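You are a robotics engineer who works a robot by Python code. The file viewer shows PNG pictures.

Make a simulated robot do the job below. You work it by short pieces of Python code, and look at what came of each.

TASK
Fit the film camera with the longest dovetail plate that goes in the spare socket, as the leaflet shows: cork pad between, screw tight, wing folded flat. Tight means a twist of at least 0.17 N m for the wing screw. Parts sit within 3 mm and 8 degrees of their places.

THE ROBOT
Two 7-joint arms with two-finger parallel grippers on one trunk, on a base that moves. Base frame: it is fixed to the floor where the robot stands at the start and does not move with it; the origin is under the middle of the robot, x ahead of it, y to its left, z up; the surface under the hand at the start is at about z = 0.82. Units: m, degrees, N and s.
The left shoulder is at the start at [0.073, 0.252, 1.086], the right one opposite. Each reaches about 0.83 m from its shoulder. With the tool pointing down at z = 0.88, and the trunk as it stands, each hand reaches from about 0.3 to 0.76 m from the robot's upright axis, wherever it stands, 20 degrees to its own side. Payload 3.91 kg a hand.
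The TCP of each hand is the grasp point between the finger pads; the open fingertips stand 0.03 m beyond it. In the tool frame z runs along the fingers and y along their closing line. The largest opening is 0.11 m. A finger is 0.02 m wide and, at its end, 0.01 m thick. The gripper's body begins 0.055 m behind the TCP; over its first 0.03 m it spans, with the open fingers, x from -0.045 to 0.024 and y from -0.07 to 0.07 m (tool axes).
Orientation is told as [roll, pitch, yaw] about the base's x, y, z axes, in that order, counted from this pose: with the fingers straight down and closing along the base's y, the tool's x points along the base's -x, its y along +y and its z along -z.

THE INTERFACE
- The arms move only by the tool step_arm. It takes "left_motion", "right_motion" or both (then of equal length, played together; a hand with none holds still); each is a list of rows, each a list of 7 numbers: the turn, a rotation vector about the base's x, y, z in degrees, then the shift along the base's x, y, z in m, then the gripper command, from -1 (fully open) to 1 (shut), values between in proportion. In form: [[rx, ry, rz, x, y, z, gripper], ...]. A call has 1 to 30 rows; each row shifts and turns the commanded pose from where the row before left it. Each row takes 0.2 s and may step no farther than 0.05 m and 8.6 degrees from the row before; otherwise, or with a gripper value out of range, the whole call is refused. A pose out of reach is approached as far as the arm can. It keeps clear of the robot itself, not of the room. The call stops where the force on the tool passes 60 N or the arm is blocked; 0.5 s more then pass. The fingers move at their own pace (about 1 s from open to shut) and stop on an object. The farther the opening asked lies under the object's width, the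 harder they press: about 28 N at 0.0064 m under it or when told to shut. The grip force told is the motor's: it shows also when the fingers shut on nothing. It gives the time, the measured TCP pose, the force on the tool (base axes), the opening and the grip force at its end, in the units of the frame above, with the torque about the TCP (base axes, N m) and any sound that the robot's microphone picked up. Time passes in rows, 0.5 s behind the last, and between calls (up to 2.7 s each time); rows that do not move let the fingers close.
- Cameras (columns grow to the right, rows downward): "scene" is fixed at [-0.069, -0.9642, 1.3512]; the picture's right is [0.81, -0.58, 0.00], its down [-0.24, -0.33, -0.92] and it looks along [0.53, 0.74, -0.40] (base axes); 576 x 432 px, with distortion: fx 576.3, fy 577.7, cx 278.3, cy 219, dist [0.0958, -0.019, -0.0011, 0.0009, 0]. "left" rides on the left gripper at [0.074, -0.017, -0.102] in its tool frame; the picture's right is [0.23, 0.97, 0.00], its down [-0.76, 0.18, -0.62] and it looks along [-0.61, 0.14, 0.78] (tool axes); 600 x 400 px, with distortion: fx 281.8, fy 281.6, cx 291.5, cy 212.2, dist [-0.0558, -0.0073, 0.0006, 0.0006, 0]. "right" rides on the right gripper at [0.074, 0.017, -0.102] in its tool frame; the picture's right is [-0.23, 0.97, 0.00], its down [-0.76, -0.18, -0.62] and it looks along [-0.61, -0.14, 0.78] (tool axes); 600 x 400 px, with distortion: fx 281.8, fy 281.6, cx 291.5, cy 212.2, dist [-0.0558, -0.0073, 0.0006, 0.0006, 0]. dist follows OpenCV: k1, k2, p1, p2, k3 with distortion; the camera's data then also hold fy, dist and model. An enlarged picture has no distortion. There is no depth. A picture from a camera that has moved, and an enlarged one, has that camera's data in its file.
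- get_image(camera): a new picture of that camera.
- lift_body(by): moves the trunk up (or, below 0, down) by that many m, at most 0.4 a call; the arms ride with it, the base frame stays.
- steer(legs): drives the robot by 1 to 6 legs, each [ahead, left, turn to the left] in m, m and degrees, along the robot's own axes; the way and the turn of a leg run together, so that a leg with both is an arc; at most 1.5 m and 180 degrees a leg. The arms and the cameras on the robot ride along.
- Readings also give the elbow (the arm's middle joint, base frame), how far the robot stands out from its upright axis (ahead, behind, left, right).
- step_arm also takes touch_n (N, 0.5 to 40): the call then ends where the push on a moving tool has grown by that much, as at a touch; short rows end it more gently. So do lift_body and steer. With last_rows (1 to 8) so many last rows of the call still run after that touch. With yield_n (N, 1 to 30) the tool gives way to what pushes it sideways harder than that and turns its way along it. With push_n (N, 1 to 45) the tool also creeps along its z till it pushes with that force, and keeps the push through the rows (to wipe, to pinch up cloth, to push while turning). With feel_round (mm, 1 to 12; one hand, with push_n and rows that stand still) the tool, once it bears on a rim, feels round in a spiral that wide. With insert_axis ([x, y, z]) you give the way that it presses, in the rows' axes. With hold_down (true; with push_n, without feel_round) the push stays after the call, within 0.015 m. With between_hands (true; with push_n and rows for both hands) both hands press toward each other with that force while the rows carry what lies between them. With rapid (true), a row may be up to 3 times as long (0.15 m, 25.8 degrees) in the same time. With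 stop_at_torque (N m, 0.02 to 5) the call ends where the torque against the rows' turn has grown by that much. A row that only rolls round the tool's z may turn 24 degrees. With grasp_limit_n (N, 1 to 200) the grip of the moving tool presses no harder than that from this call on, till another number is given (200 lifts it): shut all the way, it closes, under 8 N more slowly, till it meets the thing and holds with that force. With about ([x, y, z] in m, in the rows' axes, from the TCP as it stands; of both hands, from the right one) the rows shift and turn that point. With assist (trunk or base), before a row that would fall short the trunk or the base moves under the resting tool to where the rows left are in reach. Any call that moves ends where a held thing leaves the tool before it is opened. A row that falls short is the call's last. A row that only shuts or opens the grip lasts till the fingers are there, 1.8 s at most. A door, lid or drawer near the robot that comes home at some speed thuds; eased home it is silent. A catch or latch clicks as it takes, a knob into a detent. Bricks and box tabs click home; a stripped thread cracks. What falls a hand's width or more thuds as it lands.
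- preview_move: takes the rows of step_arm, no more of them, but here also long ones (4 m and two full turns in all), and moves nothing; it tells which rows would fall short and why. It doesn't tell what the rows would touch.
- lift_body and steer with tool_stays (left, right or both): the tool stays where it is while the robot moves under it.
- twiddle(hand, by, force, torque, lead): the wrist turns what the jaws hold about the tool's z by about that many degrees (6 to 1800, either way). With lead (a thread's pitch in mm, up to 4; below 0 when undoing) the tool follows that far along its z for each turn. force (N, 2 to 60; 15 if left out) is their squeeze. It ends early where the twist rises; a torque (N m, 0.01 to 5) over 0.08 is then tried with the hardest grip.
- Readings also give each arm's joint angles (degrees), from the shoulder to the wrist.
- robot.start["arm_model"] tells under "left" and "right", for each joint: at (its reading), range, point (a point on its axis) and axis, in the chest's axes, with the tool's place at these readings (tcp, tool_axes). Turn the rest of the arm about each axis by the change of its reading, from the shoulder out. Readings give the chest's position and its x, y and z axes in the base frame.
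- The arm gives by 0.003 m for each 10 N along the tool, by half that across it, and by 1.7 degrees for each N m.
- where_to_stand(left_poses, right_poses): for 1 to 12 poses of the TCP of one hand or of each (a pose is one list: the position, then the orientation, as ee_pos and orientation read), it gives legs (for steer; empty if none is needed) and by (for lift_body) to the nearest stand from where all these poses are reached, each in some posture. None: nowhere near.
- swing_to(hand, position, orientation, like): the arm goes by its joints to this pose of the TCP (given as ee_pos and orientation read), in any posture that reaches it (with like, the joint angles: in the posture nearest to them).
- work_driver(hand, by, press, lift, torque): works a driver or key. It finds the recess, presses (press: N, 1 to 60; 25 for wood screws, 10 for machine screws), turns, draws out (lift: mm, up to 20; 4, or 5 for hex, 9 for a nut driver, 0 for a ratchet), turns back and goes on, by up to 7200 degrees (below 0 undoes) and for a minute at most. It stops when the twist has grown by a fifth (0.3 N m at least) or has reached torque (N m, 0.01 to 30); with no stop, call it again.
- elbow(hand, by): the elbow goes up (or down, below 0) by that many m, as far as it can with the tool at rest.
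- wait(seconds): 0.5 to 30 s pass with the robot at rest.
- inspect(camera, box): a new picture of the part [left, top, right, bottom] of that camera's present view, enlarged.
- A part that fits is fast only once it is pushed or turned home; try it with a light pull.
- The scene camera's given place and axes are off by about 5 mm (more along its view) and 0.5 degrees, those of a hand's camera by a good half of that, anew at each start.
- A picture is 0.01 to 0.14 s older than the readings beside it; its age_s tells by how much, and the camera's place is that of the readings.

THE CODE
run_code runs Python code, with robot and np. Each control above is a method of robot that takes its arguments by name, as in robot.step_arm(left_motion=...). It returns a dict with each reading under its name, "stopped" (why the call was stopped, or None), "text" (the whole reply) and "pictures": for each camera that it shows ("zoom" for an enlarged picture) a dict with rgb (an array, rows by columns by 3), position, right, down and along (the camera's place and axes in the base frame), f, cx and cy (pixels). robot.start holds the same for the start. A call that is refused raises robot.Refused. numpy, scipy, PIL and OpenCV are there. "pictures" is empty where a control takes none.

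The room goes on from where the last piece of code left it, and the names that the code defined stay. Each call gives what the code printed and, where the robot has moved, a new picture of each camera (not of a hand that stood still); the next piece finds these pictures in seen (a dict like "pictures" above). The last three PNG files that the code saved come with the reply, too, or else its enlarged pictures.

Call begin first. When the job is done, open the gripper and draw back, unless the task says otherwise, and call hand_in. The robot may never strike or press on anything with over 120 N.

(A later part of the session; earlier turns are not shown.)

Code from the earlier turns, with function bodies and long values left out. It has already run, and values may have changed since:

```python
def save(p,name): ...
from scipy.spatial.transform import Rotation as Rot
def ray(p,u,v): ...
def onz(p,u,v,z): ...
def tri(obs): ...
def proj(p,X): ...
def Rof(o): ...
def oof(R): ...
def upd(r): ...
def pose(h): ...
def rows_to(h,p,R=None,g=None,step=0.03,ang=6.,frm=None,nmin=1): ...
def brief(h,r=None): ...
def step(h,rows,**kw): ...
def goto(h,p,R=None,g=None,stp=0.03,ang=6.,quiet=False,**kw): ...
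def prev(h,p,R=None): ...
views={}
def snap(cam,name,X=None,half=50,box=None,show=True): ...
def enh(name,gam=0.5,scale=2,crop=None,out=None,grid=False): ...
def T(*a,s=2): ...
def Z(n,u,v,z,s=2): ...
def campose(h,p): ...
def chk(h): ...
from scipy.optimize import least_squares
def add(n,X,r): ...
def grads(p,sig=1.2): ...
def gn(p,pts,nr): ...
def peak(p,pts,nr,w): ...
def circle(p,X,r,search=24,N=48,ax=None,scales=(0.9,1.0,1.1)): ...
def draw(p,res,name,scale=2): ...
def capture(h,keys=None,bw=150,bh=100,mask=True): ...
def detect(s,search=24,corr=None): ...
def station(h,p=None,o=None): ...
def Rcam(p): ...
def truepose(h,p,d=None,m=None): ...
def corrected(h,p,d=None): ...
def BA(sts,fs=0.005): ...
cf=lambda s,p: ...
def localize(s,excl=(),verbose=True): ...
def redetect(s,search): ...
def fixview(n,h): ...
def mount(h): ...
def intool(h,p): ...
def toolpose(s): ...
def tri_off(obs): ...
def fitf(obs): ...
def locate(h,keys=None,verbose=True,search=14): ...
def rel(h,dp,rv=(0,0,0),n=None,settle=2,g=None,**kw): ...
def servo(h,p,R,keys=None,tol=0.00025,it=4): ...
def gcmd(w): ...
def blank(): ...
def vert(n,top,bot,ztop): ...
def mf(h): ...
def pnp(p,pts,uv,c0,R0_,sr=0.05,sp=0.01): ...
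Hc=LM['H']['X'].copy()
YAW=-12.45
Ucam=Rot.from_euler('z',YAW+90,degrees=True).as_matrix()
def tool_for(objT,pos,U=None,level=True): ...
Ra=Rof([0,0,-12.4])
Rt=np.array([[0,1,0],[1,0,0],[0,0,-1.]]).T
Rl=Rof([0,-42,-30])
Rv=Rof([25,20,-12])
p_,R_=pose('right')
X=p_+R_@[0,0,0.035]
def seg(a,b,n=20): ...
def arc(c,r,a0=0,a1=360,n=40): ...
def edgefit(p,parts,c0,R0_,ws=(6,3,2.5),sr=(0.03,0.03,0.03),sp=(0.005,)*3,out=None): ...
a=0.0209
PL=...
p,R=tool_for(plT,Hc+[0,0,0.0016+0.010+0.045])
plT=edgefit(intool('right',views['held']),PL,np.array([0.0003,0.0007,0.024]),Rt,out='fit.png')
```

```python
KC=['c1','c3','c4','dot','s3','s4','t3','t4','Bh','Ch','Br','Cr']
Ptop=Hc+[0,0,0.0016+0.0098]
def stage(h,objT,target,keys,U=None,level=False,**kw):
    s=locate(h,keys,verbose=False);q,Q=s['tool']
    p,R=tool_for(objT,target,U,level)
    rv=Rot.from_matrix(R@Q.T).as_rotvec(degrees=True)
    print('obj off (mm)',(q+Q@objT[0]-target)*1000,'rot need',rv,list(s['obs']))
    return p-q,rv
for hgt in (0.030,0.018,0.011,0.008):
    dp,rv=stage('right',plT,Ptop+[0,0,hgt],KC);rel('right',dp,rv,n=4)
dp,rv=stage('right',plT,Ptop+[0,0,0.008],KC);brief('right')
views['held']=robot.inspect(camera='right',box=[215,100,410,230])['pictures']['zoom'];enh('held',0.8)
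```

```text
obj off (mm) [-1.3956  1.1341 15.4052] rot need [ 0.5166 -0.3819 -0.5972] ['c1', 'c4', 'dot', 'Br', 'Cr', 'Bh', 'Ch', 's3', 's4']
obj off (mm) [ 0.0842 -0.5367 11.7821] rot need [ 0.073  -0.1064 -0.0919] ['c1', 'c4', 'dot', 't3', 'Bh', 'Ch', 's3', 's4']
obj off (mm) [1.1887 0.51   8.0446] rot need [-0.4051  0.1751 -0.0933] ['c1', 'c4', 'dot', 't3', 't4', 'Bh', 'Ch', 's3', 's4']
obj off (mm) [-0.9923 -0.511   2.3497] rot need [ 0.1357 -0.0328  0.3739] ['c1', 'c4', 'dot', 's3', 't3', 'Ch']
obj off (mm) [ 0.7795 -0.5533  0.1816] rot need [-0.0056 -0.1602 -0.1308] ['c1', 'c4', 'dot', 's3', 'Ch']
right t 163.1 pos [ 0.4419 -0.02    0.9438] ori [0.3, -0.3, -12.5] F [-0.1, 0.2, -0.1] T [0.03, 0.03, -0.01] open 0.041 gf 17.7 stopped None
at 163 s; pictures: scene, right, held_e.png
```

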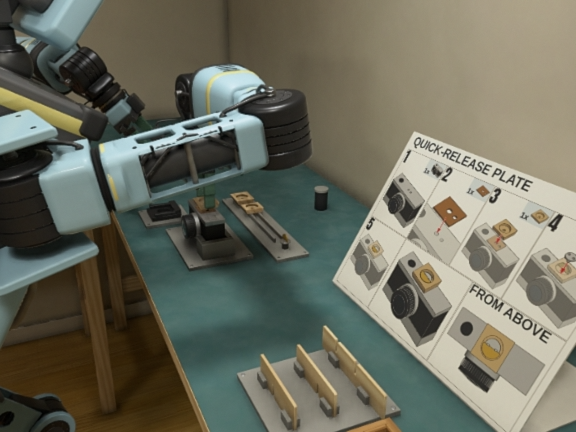

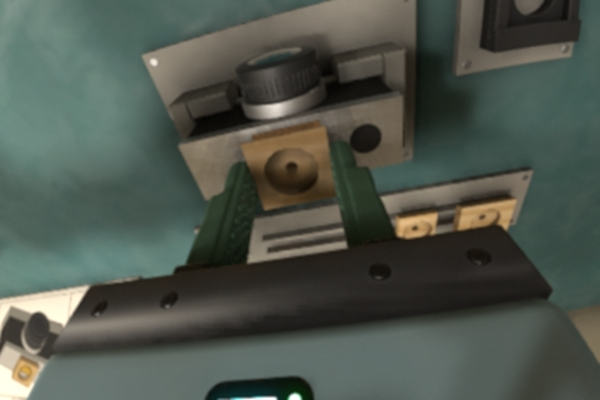

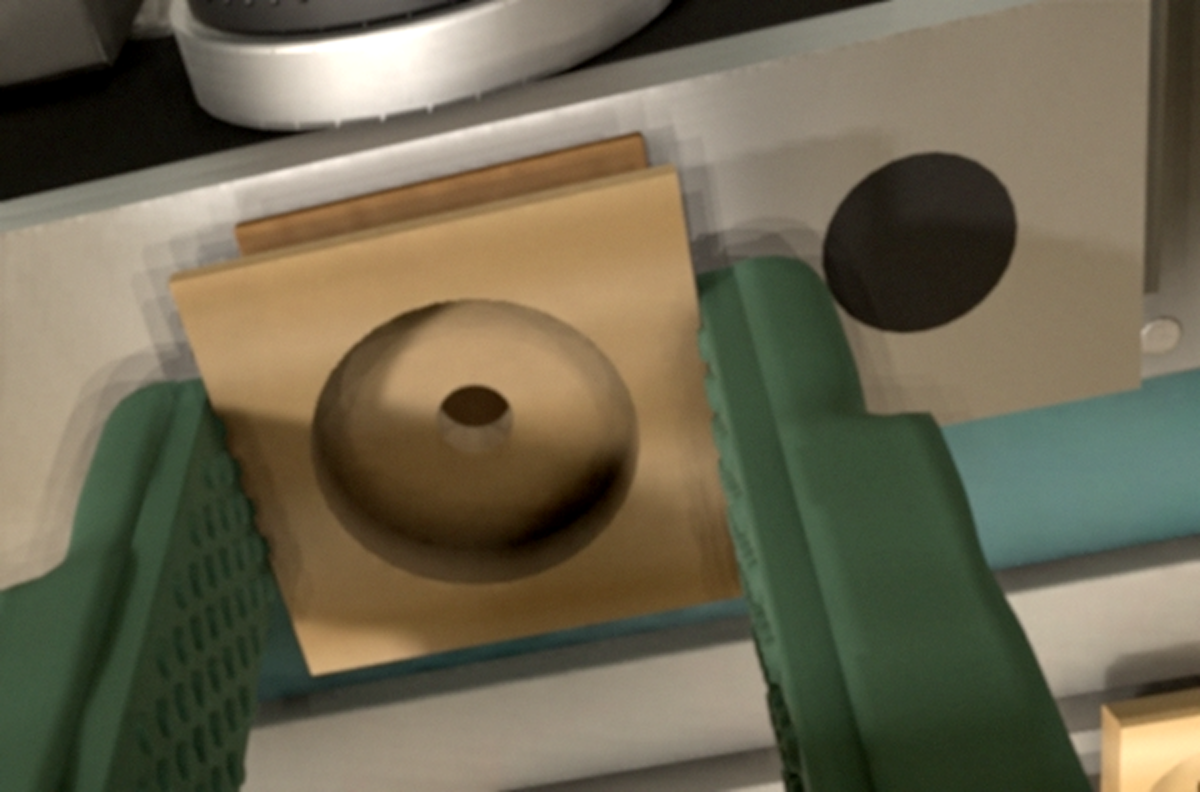

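```python
KC2=['c1','c4','dot','s3','t3','Ch']
for i in range(7):
    if np.linalg.norm(dp[:2])<0.00033: break
    d=np.r_[dp[:2]*0.5,0];rel('right',d,n=2);print('cmd',d*1000)
    dp,rv=stage('right',plT,Ptop+[0,0,0.008],KC2)
blank()
```

```text
cmd [-0.4237  0.2779  0.    ]
obj off (mm) [0.0536 0.3659 0.4247] rot need [ 0.0897 -0.1944 -0.0791] ['c1', 'c4', 'dot', 's3', 't3', 'Ch']
cmd [-0.0674 -0.2014  0.    ]
obj off (mm) [-0.0764  0.0525  0.1671] rot need [ 0.0075 -0.1449 -0.1044] ['c1', 'c4', 'dot', 's3', 't3', 'Ch']
at 165 s; pictures: scene, blank.png
```

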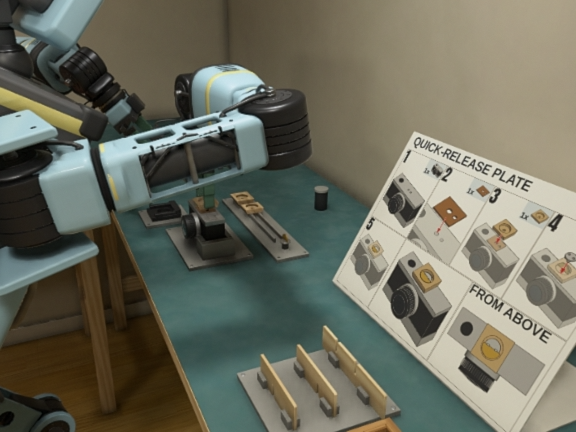

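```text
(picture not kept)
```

```python
r=step('right',[[0,0,0,0,0,-0.0005,1.0]]*7,touch_n=2.5);brief('right');print(mf('right'))
dp,rv=stage('right',plT,Ptop,KC2)
views['held']=robot.inspect(camera='right',box=[215,100,410,230])['pictures']['zoom'];enh('held',0.8)
```

```text
right t 166.7 pos [ 0.4421 -0.0195  0.9386] ori [0.2, -0.3, -12.5] F [-1.0, 0.8, 1.2] T [0.02, 0.05, 0.02] open 0.041 gf 18.2 stopped None
[-0.89 -0.29  0.45]
obj off (mm) [0.7527 0.3768 3.3963] rot need [ 0.0273 -0.1761 -0.0802] ['c1', 'c4', 'dot', 's3', 't3']
at 167 s; pictures: scene, right, held_e.png
```

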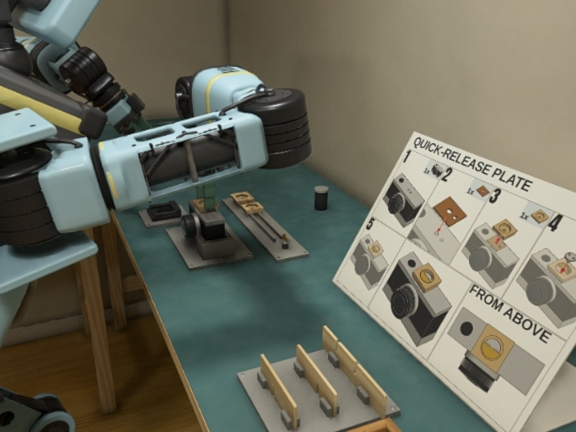

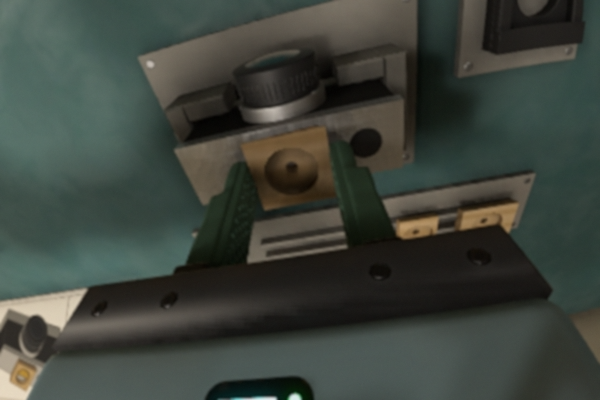

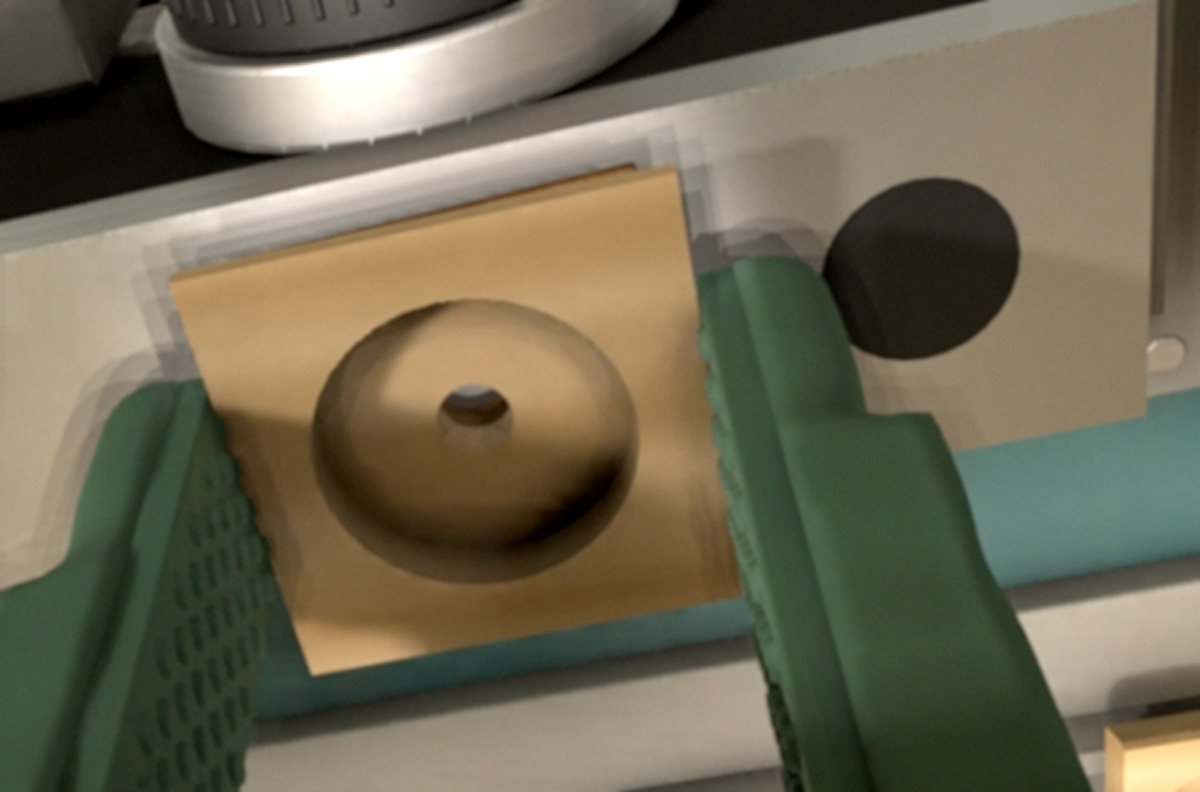

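```python
rel('right',[-0.0005,-0.00025,0],n=2);print(mf('right'))
dp,rv=stage('right',plT,Ptop,KC2)
r=step('right',[[0,0,0,0,0,-0.0005,1.0]]*10,touch_n=4);brief('right');print(mf('right'))
dp,rv=stage('right',plT,Ptop,KC2)
views['held']=robot.inspect(camera='right',box=[215,100,410,230])['pictures']['zoom'];enh('held',0.8)
```

```text
[-0.02 -0.2  -0.13]
obj off (mm) [0.7875 0.2936 4.3307] rot need [ 0.0274 -0.0996 -0.104 ] ['c1', 'c4', 'dot', 's3', 't3']
right t 171.3 pos [ 0.4428 -0.0191  0.9371] ori [0.2, -0.3, -12.5] F [-0.4, -0.3, 2.0] T [-0.04, 0.06, -0.02] open 0.041 gf 17.6 stopped None
[-0.35 -0.29  2.93]
obj off (mm) [0.8829 0.6176 0.0677] rot need [ 0.1505 -0.3637 -0.0992] ['c1', 'c4', 'dot', 's3']
at 172 s; pictures: scene, held_e.png
```

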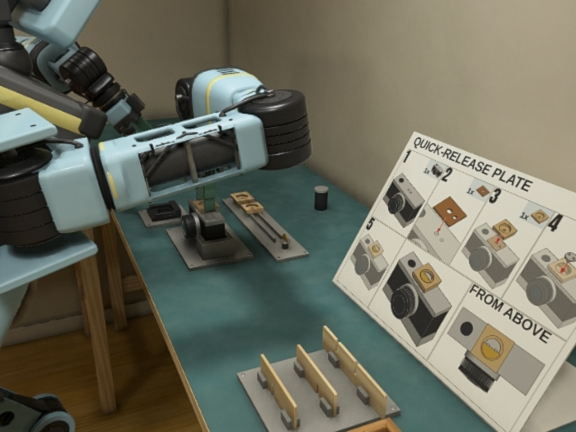

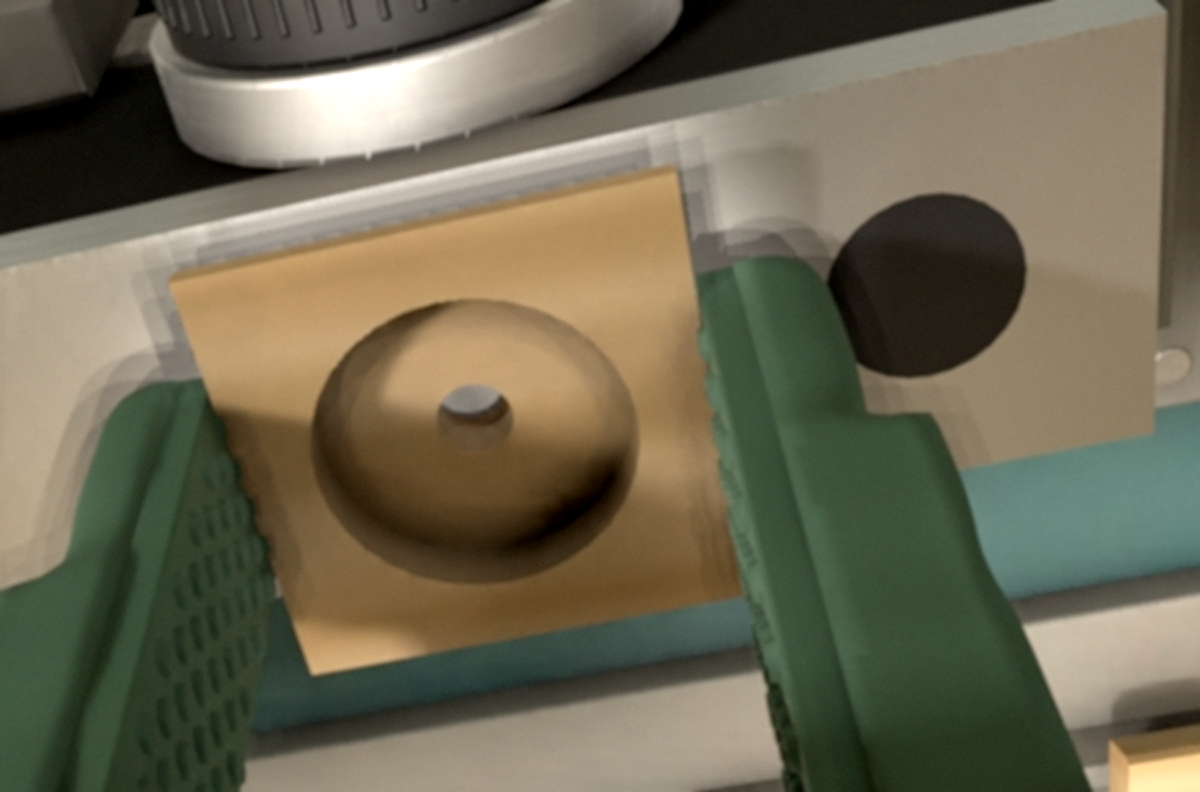

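```python
rel('right',[-0.0003,-0.0002,0.0015],n=3);print(mf('right'))
dp,rv=stage('right',plT,Ptop,KC2)
for i in range(5):
    if np.linalg.norm(dp[:2])<0.0003: break
    d=np.r_[dp[:2]*0.5,0];rel('right',d,n=2);print('cmd',d*1000,mf('right'))
    dp,rv=stage('right',plT,Ptop,KC2)
blank()
```

```text
[-0.19 -0.1   0.08]
obj off (mm) [0.6466 0.5763 0.5316] rot need [ 0.0101 -0.1861 -0.1082] ['c1', 'c4', 'dot']
cmd [-0.3625 -0.2902  0.    ] [ 0.08 -0.34  0.21]
obj off (mm) [-0.1732  0.7519  0.5106] rot need [ 0.0278 -0.1205 -0.122 ] ['c1', 'c4', 'dot', 's3', 't3']
cmd [ 0.0608 -0.3816  0.    ] [-0.09  0.17 -0.04]
obj off (mm) [ 0.1635 -0.3712  0.3689] rot need [ 0.0816 -0.219  -0.1125] ['c1', 'dot', 's3', 't3']
cmd [-0.1277  0.1688  0.    ] [-0.06  0.36 -0.05]
obj off (mm) [ 0.0746 -0.4654  0.6409] rot need [ 0.0159 -0.1269 -0.0897] ['c1', 'c4', 'dot', 't3']
cmd [-0.0641  0.2295  0.    ] [0.22 0.52 0.69]
obj off (mm) [ 0.1796 -0.4658  0.4077] rot need [ 0.0532 -0.2156 -0.107 ] ['c1', 'dot', 's3', 't3']
cmd [-0.135  0.222  0.   ] [ 0.2   0.19 -0.13]
obj off (mm) [-0.737   0.0231  0.6001] rot need [ 0.0186 -0.1256 -0.1046] ['c1', 'c4', 'dot', 's3', 't3']
at 183 s; pictures: scene, blank.png
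```

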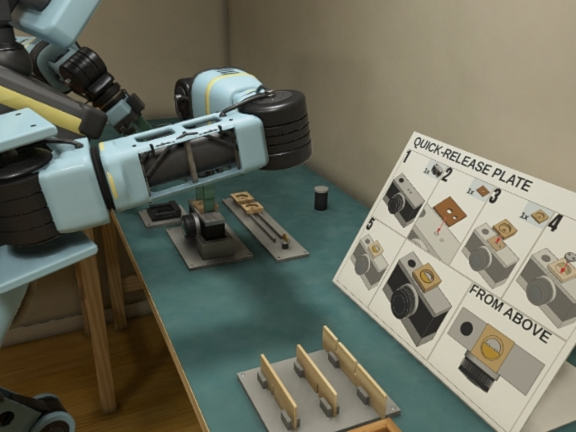

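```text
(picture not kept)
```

```python
r=step('right',[[0,0,0,0.00012,0,-0.0004,1.0]]*3+[[0,0,0,0,0,0,1.0]],touch_n=3);brief('right');print(mf('right'))
dp,rv=stage('right',plT,Ptop,KC2)
views['held']=robot.inspect(camera='right',box=[245,135,345,202])['pictures']['zoom'];enh('held',0.8)
```

```text
right t 183.5 pos [ 0.4422 -0.0208  0.9358] ori [0.2, -0.3, -12.4] F [0.3, 0.3, -0.2] T [-0.02, 0.02, -0.01] open 0.041 gf 18.0 stopped None
[-0.39  0.43  0.24]
obj off (mm) [ 0.1315 -0.5342  0.5792] rot need [ 0.0386 -0.087  -0.0986] ['c1', 'dot', 's3', 't3']
at 184 s; pictures: scene, held_e.png
```

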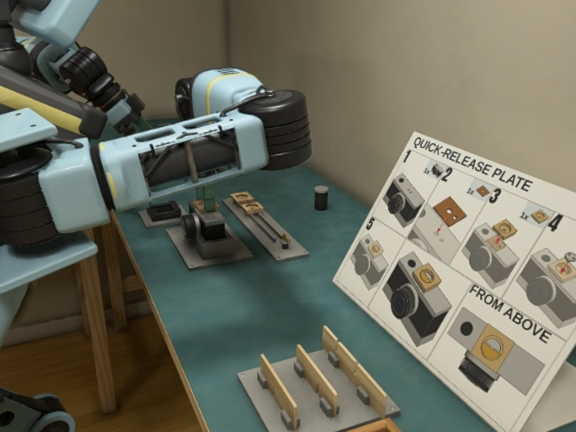

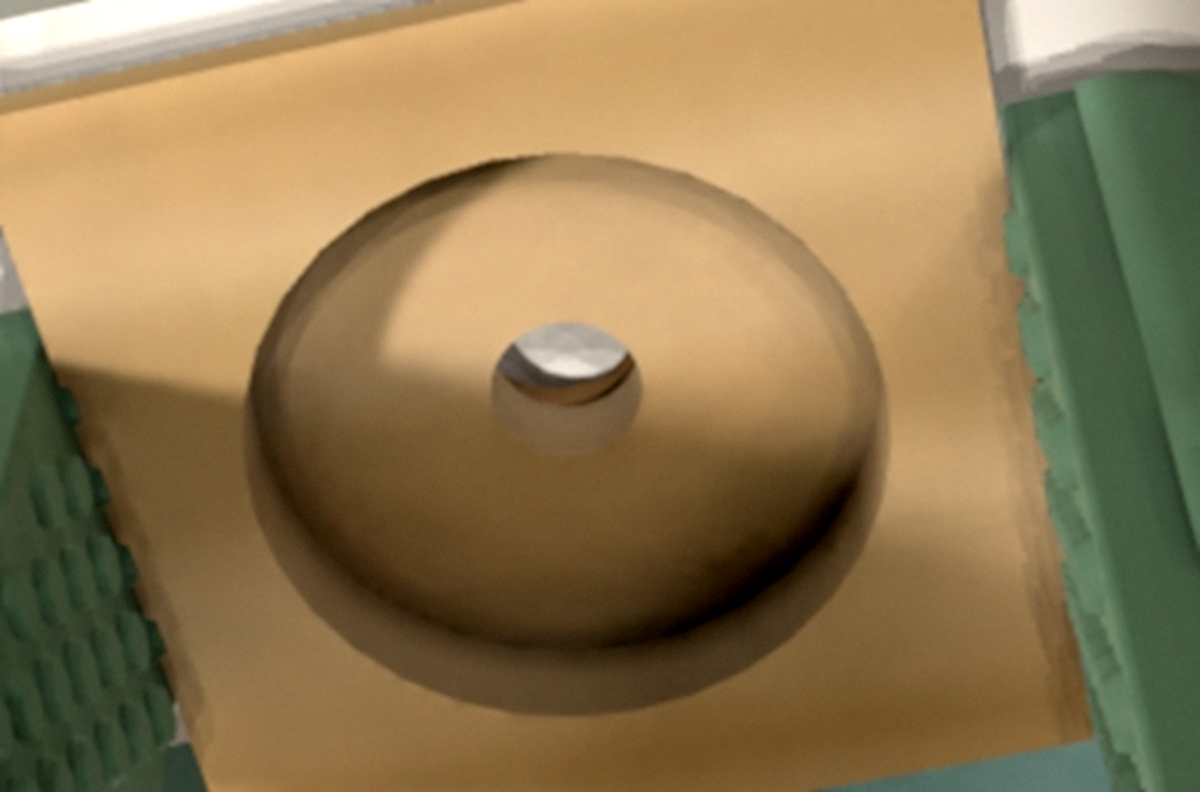

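```python
r=step('right',[[0,0,0,-0.00005,0.00012,-0.0004,1.0]]*3+[[0,0,0,0,0,0,1.0]],touch_n=3);brief('right');print(mf('right'))
dp,rv=stage('right',plT,Ptop,KC2)
views['held']=robot.inspect(camera='right',box=[245,135,345,202])['pictures']['zoom'];enh('held',0.8)
```

```text
STOPPED stopped in row 3 (right hand): the force on the tool changed by as much as was asked; the commanded pose now lies on the row's line, as far along as the tool got
right t 185.4 pos [ 0.4421 -0.0207  0.9357] ori [0.1, -0.3, -12.4] F [0.7, -1.0, 0.5] T [0.0, 0.03, -0.02] open 0.041 gf 17.8 stopped stopped in row 3 (right hand): the force on the tool changed by as much as was asked; the commanded pose now lies on the row's line, as far along as the tool got
[0.   0.35 0.14]
obj off (mm) [-0.036  -0.4561  0.572 ] rot need [ 0.0276 -0.1324 -0.1118] ['c1', 'c4', 'dot', 's3', 't3']
at 186 s; pictures: scene, held_e.png
```

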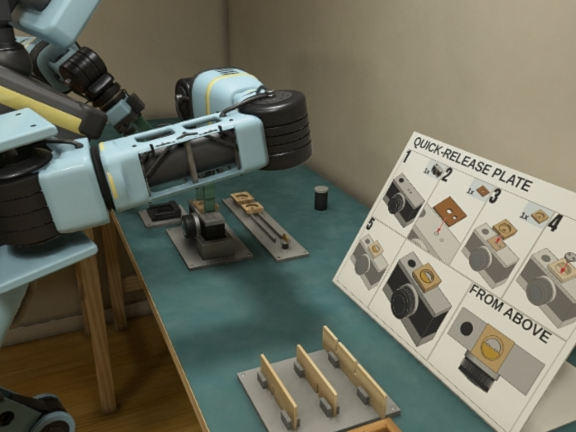

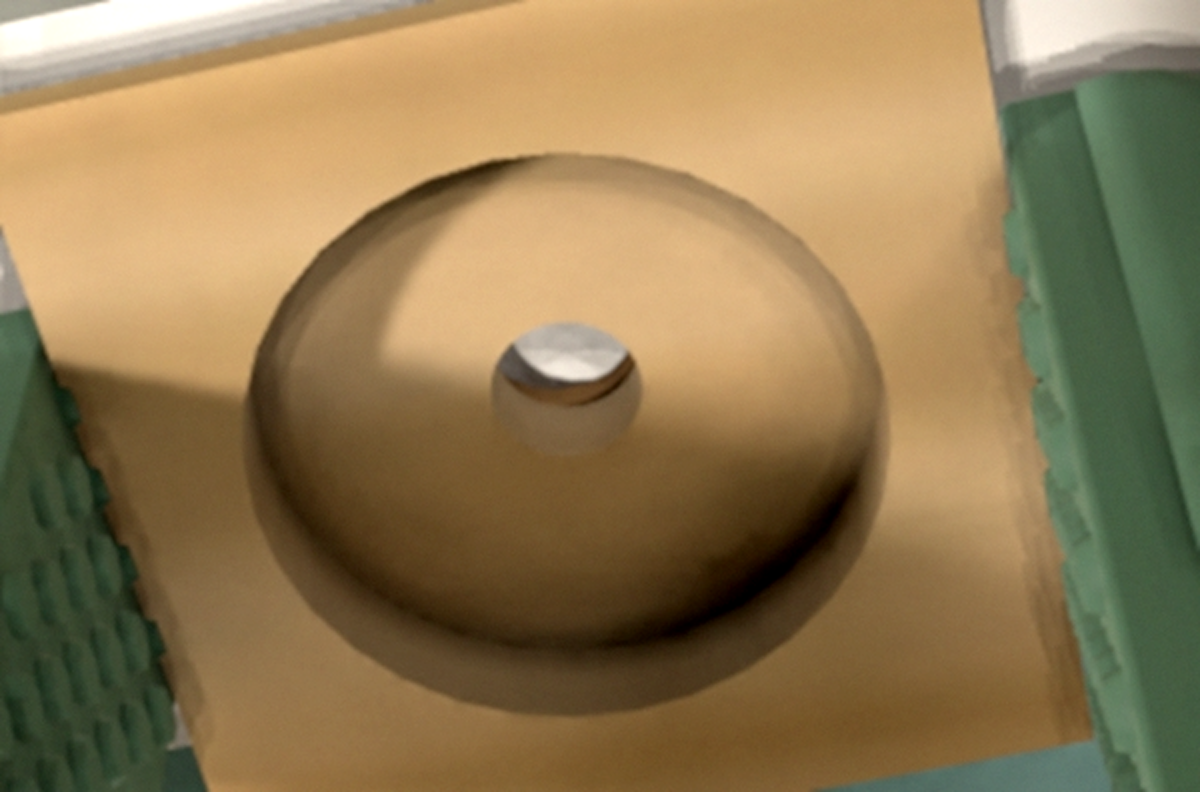

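```python
step('right',[[0,0,0,0,0,0,gcmd(0.052)]]*5);brief('right')
rel('right',[0,0,0.03],n=5)
goto('right',[Hc[0]+0.0,Hc[1]+0.0,0.985],Rof([8,36,YAW]),g=-1)
s=locate('right')
print('camera at',truepose('right',s['full'],s['d'])[0])
z=snap('right','plon',Ptop,half=42,show=False);views['plonc']=corrected('right',z,s['d']);enh('plon',0.8)
PLall=[seg((-a+.002,-a,0),(a-.002,-a,0)),seg((-a+.002,a,0),(a-.002,a,0)),seg((-a,a-.002,0),(-a,-a+.002,0)),seg((a,a-.002,0),(a,-a+.002,0)),arc((0,0,0),0.01435),arc((0,0,-0.0054),0.0033,n=20)]
plW=edgefit(views['plonc'],PLall,Ptop,Ucam,sr=(0.005,0.005,0.05),sp=(0.005,0.005,0.0005));print((plW[0]-Ptop)*1000)
```

```text
right t 187.6 pos [ 0.4421 -0.0207  0.9357] ori [0.2, -0.3, -12.4] F [-0.5, -0.3, -0.1] T [0.01, -0.01, -0.01] open 0.0522 gf 0.1 stopped None
right t 191.1 pos [ 0.4421 -0.02    0.9844] ori [7.8, 35.8, -12.4] F [-0.5, 0.2, 1.3] T [-0.04, -0.02, 0.02] open 0.1103 gf 0.1 stopped None
loc d [-0.2505 -0.3936 -0.3925 -0.794  -0.417  -0.3566] {'c1': 0.1, 'c3': 0.4, 'dot': 2.0, 's1': 0.4, 's2': 0.4, 's4': 1.2}
tool by landmarks [ 0.4413 -0.0206  0.9848] [  7.835   35.7445 -12.5028] reading [ 0.4421 -0.02    0.9844] [7.8, 35.8, -12.4]
camera at [ 0.4438 -0.0173  1.1136]
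edgefit [441.8805 -19.6549 912.8511] rot [-0.0394  0.0158  0.2166] ok 0.99 med 0.19
[ 0.0661 -0.1078  0.7374]
at 191 s; pictures: scene, right, plon_e.png
```

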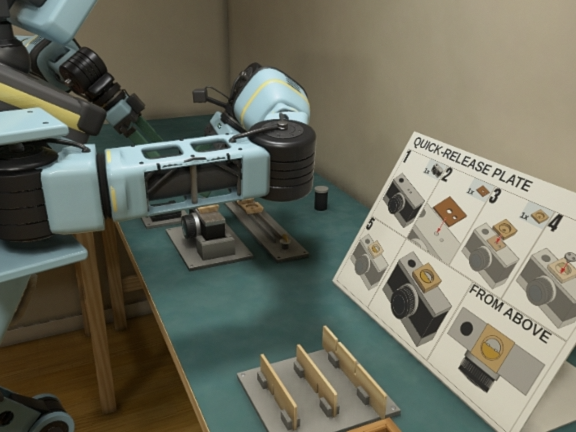

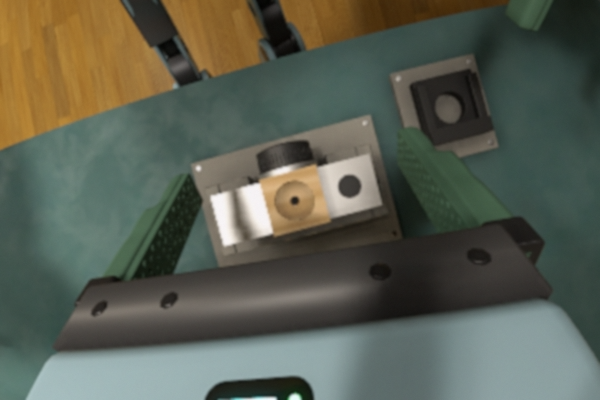

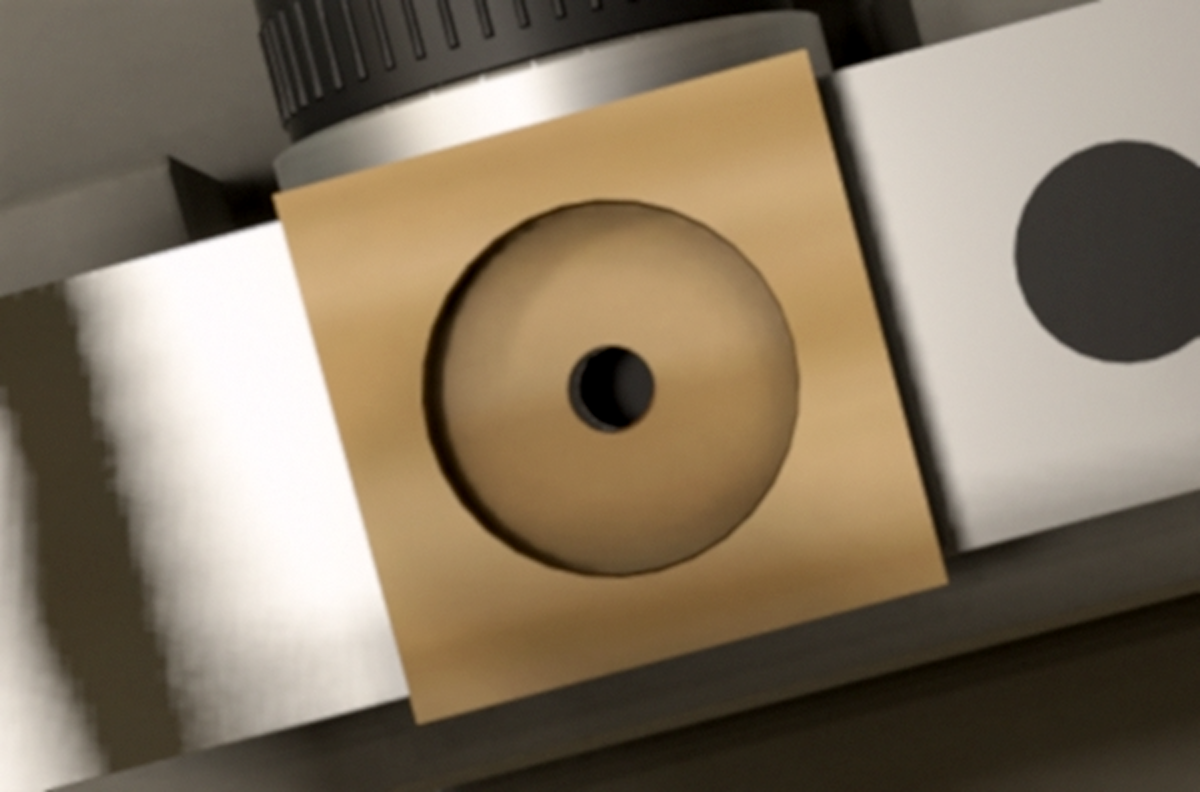

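```python
hc=T(('scr1c',608,442),('scr2c',629,482));print('head top',hc)
print('wing corners',T(('scr1c',389,482),('scr2c',381,552)),T(('scr1c',812,394),('scr2c',881,447)))
X=hc[0]
c1=circle(views['scr1c'],X,0.0105,8,scales=(0.95,1,1.05));print(c1['uv']*2,c1['s'],c1['inl'])
c2=circle(views['scr2c'],X,0.0105,8,scales=(0.95,1,1.05));print(c2['uv']*2,c2['s'],c2['inl'])
draw(views['scr1c'],[c1['pts']],'d1.png',1);draw(views['scr2c'],[c2['pts']],'d2.png',1)
goto('right',[0.47,-0.04,0.99],Ra)
goto('right',[X[0],X[1],0.96],Rof([0,0,-102.4]),g=gcmd(0.03))
goto('right',[X[0],X[1],0.905],Rof([0,0,-102.4]))
s=locate('right')
z=snap('right','scr3',X,half=34,show=False);views['scr3c']=corrected('right',z,s['d']);enh('scr3',0.8)
```

```text
head top (array([ 0.5552, -0.1369,  0.8432]), [0.08, 0.08])
wing corners (array([ 0.5517, -0.1495,  0.8452]), [0.04, 0.04]) (array([ 0.5572, -0.1239,  0.8454]), [0.06, 0.06])
[605.7458 445.6732] 1.0384441000323015 0.8125
[632.9177 492.8205] 1.0384396095310315 0.375
right t 192.9 pos [ 0.469  -0.0389  0.9924] ori [0.2, 0.0, -12.5] F [-0.7, -0.2, 0.6] T [-0.02, 0.0, -0.02] open 0.1103 gf 0.0 stopped None
right t 196.4 pos [ 0.5545 -0.1372  0.9576] ori [0.0, -0.1, -102.5] F [-0.6, 0.1, -0.8] T [0.0, 0.0, 0.01] open 0.03 gf 0.1 stopped None
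right t 197.2 pos [ 0.5536 -0.1372  0.9046] ori [0.0, -0.1, -102.4] F [0.0, -0.3, -0.3] T [-0.01, 0.0, 0.02] open 0.03 gf 0.0 stopped None
loc d [ 0.1973  0.6142 -0.2868  0.7887 -0.4195 -0.3559] {'c2': 0.1}
tool by landmarks [ 0.5546 -0.1361  0.9071] [   0.0628   -0.0647 -102.4037] reading [ 0.5536 -0.1372  0.9046] [0.0, -0.1, -102.4]
at 197 s; pictures: scene, right, d1.png, d2.png, scr3_e.png
```

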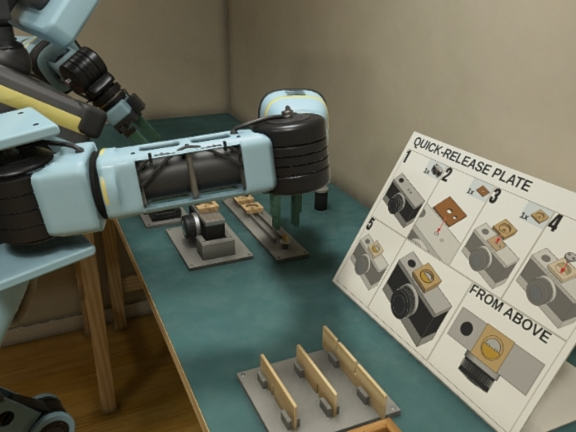

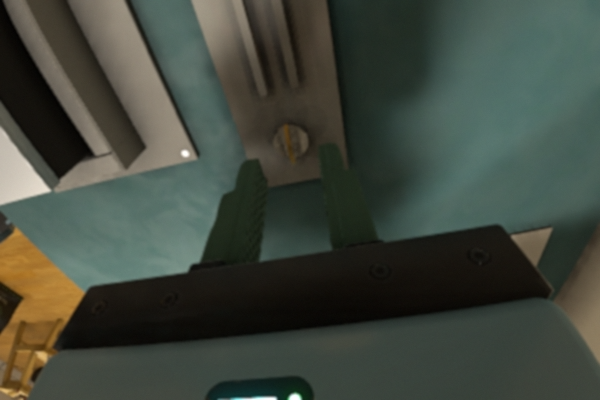

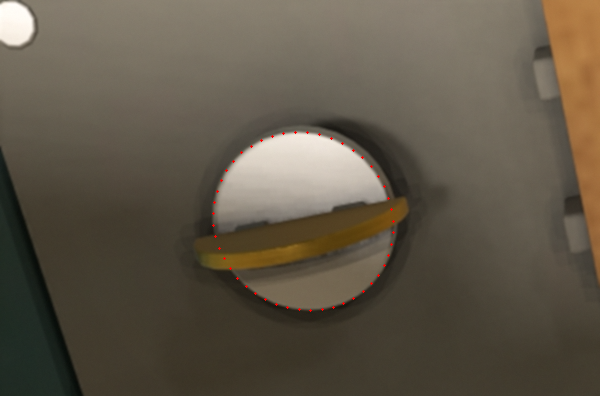

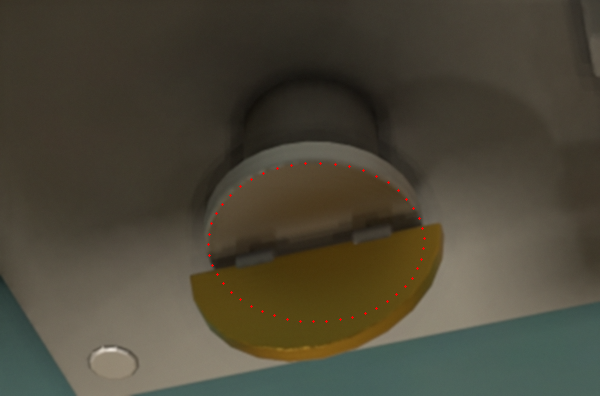

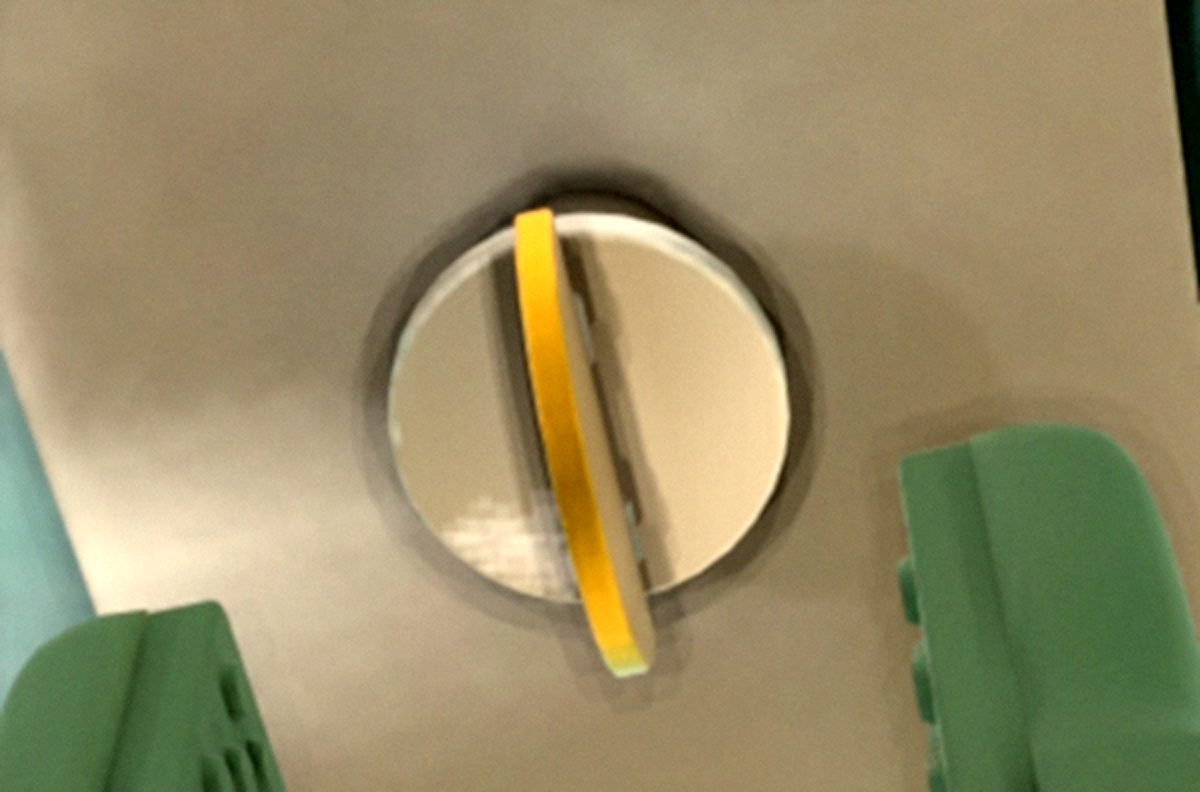

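```python
c3=circle(views['scr3c'],X,0.0109,8,scales=(1,));print(c3['uv']*2,c3['s'],c3['inl'])
hc=T(('scr1c',*(c1['uv']*2+.5)),('scr2c',630,484),('scr3c',*(c3['uv']*2+.5)));print(hc)
add('head',[0.5553,-0.1369,0.8432],0.0109)
Rs=Rof([0,0,-102.2]);KS=['head','c2','t1','t2']
def fine(h,p,R,keys,tol=0.0003,it=6,gain=0.5,ztol=0.0007):
    for i in range(it):
        s=locate(h,keys,verbose=False);q,Q=s['tool'];dp=np.array(p)-q;rv=Rot.from_matrix(R@Q.T).as_rotvec(degrees=True)
        print('err mm',dp*1000,'deg',rv,list(s['obs']))
        if np.linalg.norm(dp[:2])<tol and abs(dp[2])<ztol and np.linalg.norm(rv)<0.5: break
        if i<it-1:
            big=np.abs(dp)>0.002
            rel(h,np.where(big,dp,dp*gain),rv if np.linalg.norm(rv)>0.45 else (0,0,0),n=max(2,int(np.linalg.norm(dp)/0.004)))
    return s
s=fine('right',[0.5553,-0.1369,0.8782],Rs,KS)
views['held']=robot.inspect(camera='right',box=[235,125,355,205])['pictures']['zoom'];enh('held',0.8)
```

```text
[590.2079 424.937 ] 1.005577772278654 0.4791666666666667
(array([ 0.5546, -0.1367,  0.8445]), [0.55, 0.32, 0.41])
err mm [  0.7001  -0.7973 -28.9469] deg [0.0786 0.0464 0.2027] ['c2']
err mm [-0.7392 -0.5598  0.3591] deg [ 0.0854 -0.0378  0.1703] ['c2']
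err mm [-0.7286 -0.6225  0.1808] deg [ 0.0685 -0.0313  0.1744] ['c2']
err mm [-0.7381 -0.5868  0.1767] deg [ 0.0686 -0.0305  0.1764] ['c2']
err mm [-0.1099  0.2253  0.1936] deg [0.0602 0.006  0.1419] ['c2']
at 202 s; pictures: scene, right, held_e.png
```

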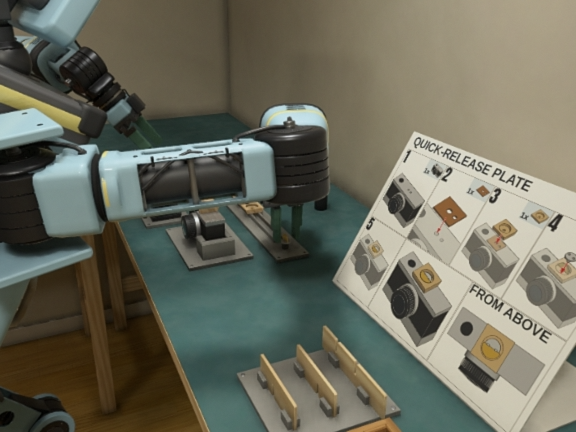

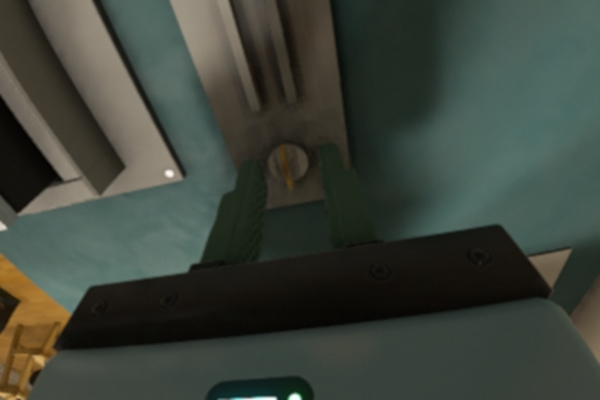

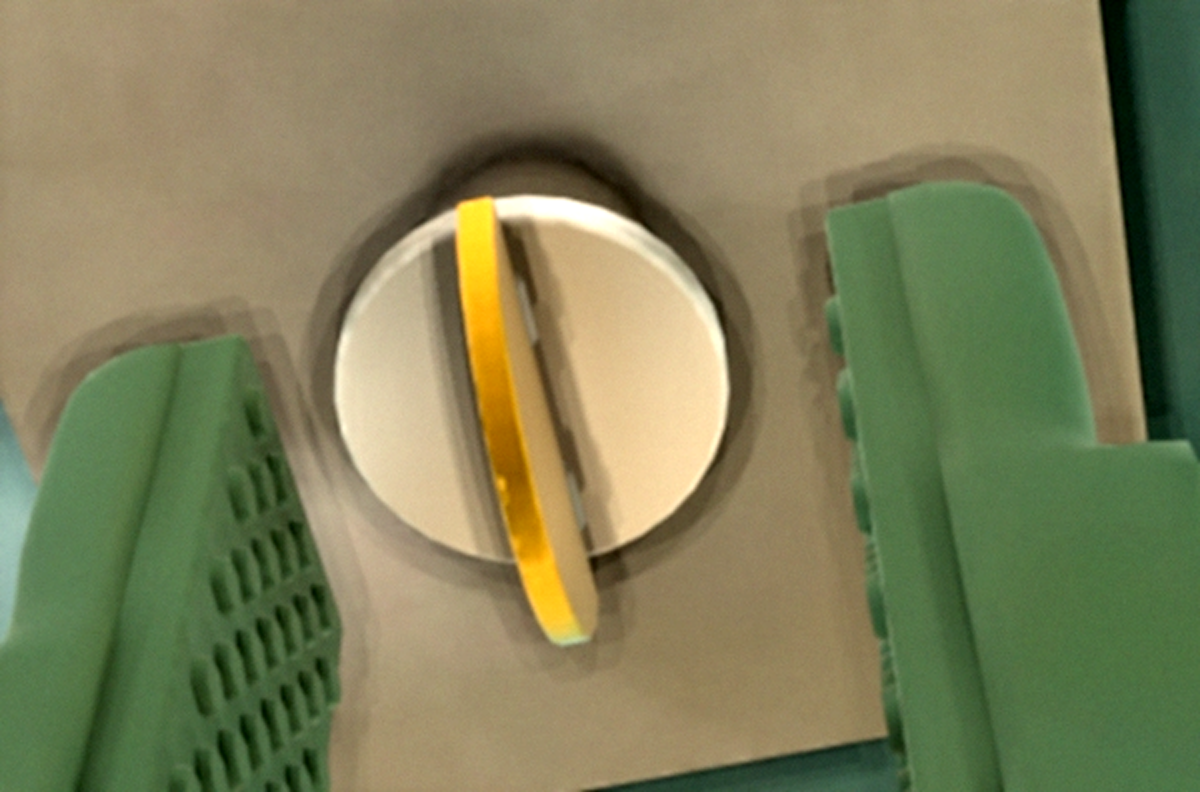

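```python
# object frame for the screw: u along tool y, v along tool x (toward the hand camera), w up
SH=[arc((0,0,0),0.0109,180,258,14),arc((0,0,0),0.0109,292,360,14),arc((0,0,-0.0024),0.0109,10,80,14),arc((0,0,-0.0024),0.0109,105,170,14)]
pt=intool('right',views['held'])
scT=edgefit(pt,SH,np.array([0,0.0,0.035]),Rt,ws=(10,5,3,2.5),sr=(0.003,)*3,sp=(0.005,0.005,0.001),out='fit.png')
for nm,uv in (('wing near end',(475,199)),):
    o,d=ray(pt,(uv[0]+.5)/2-.5,(uv[1]+.5)/2-.5);print(nm,(o+d*(scT[0][2]-0.0021-o[2])/d[2])*1000)
for uv in ((241,336),(827,211),(342,625)):
    o,d=ray(pt,(uv[0]+.5)/2-.5,(uv[1]+.5)/2-.5);print('tip',(o+d*(0.029-o[2])/d[2])*1000)
```

```text
edgefit [ 0.4379 -0.5406 34.4311] rot [ 0.0075 -0.0072  0.    ] ok 0.38 med 0.92
wing near end [12.9649 -1.6424 32.3311]
tip [  9.5954 -15.2909  29.    ]
tip [ 9.763 16.463 29.   ]
tip [ -9.4217 -15.0737  29.    ]
at 202 s; pictures: fit.png
```

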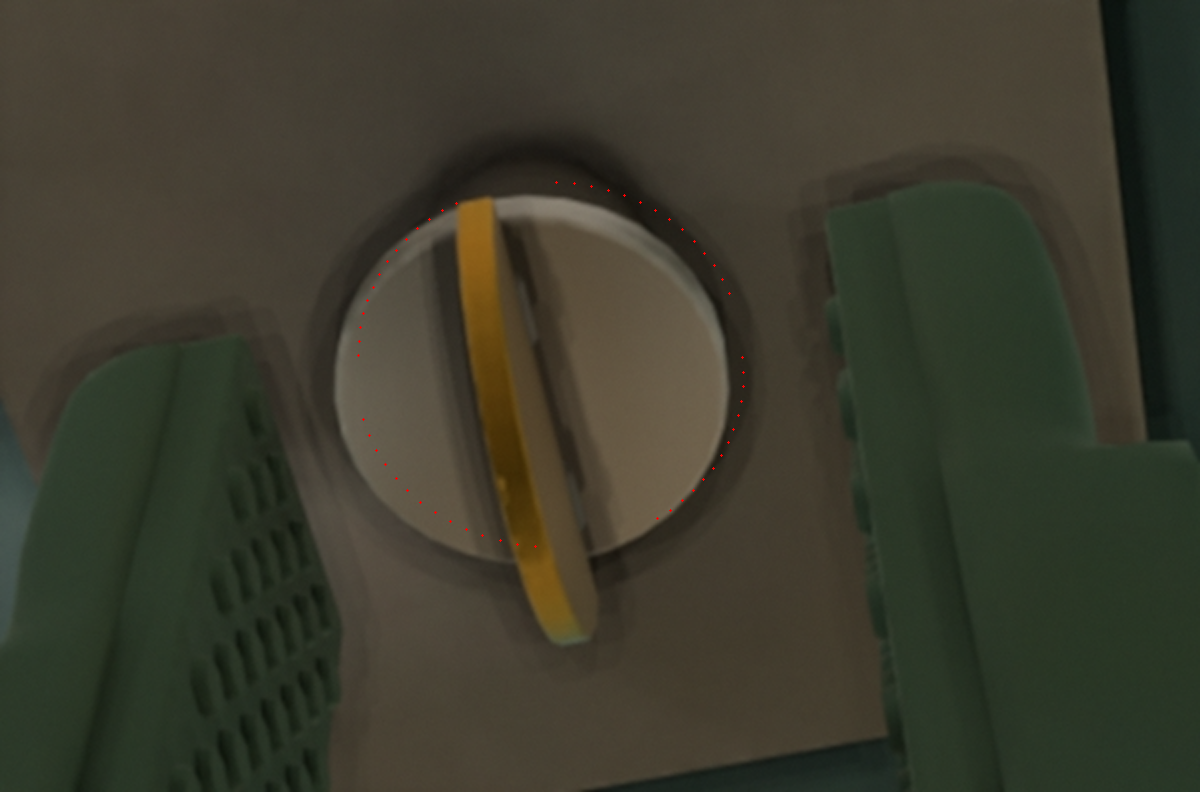

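```python
def screwfit(c0,box=[235,125,355,205],parts=None,out='fit.png',ws=(8,4,2.5)):
    views['held']=robot.inspect(camera='right',box=box)['pictures']['zoom']
    return edgefit(intool('right',views['held']),parts or SH,np.array(c0),Rt,ws=ws,sr=(0.003,)*3,sp=(0.005,0.005,0.0015),out=out)
scT=screwfit([-0.0004,-0.0016,0.0345])
```

```text
edgefit [ 0.9519 -1.4333 32.0603] rot [ 0.009  0.001 -0.   ] ok 1.0 med 0.13
at 202 s; pictures: fit.png
```

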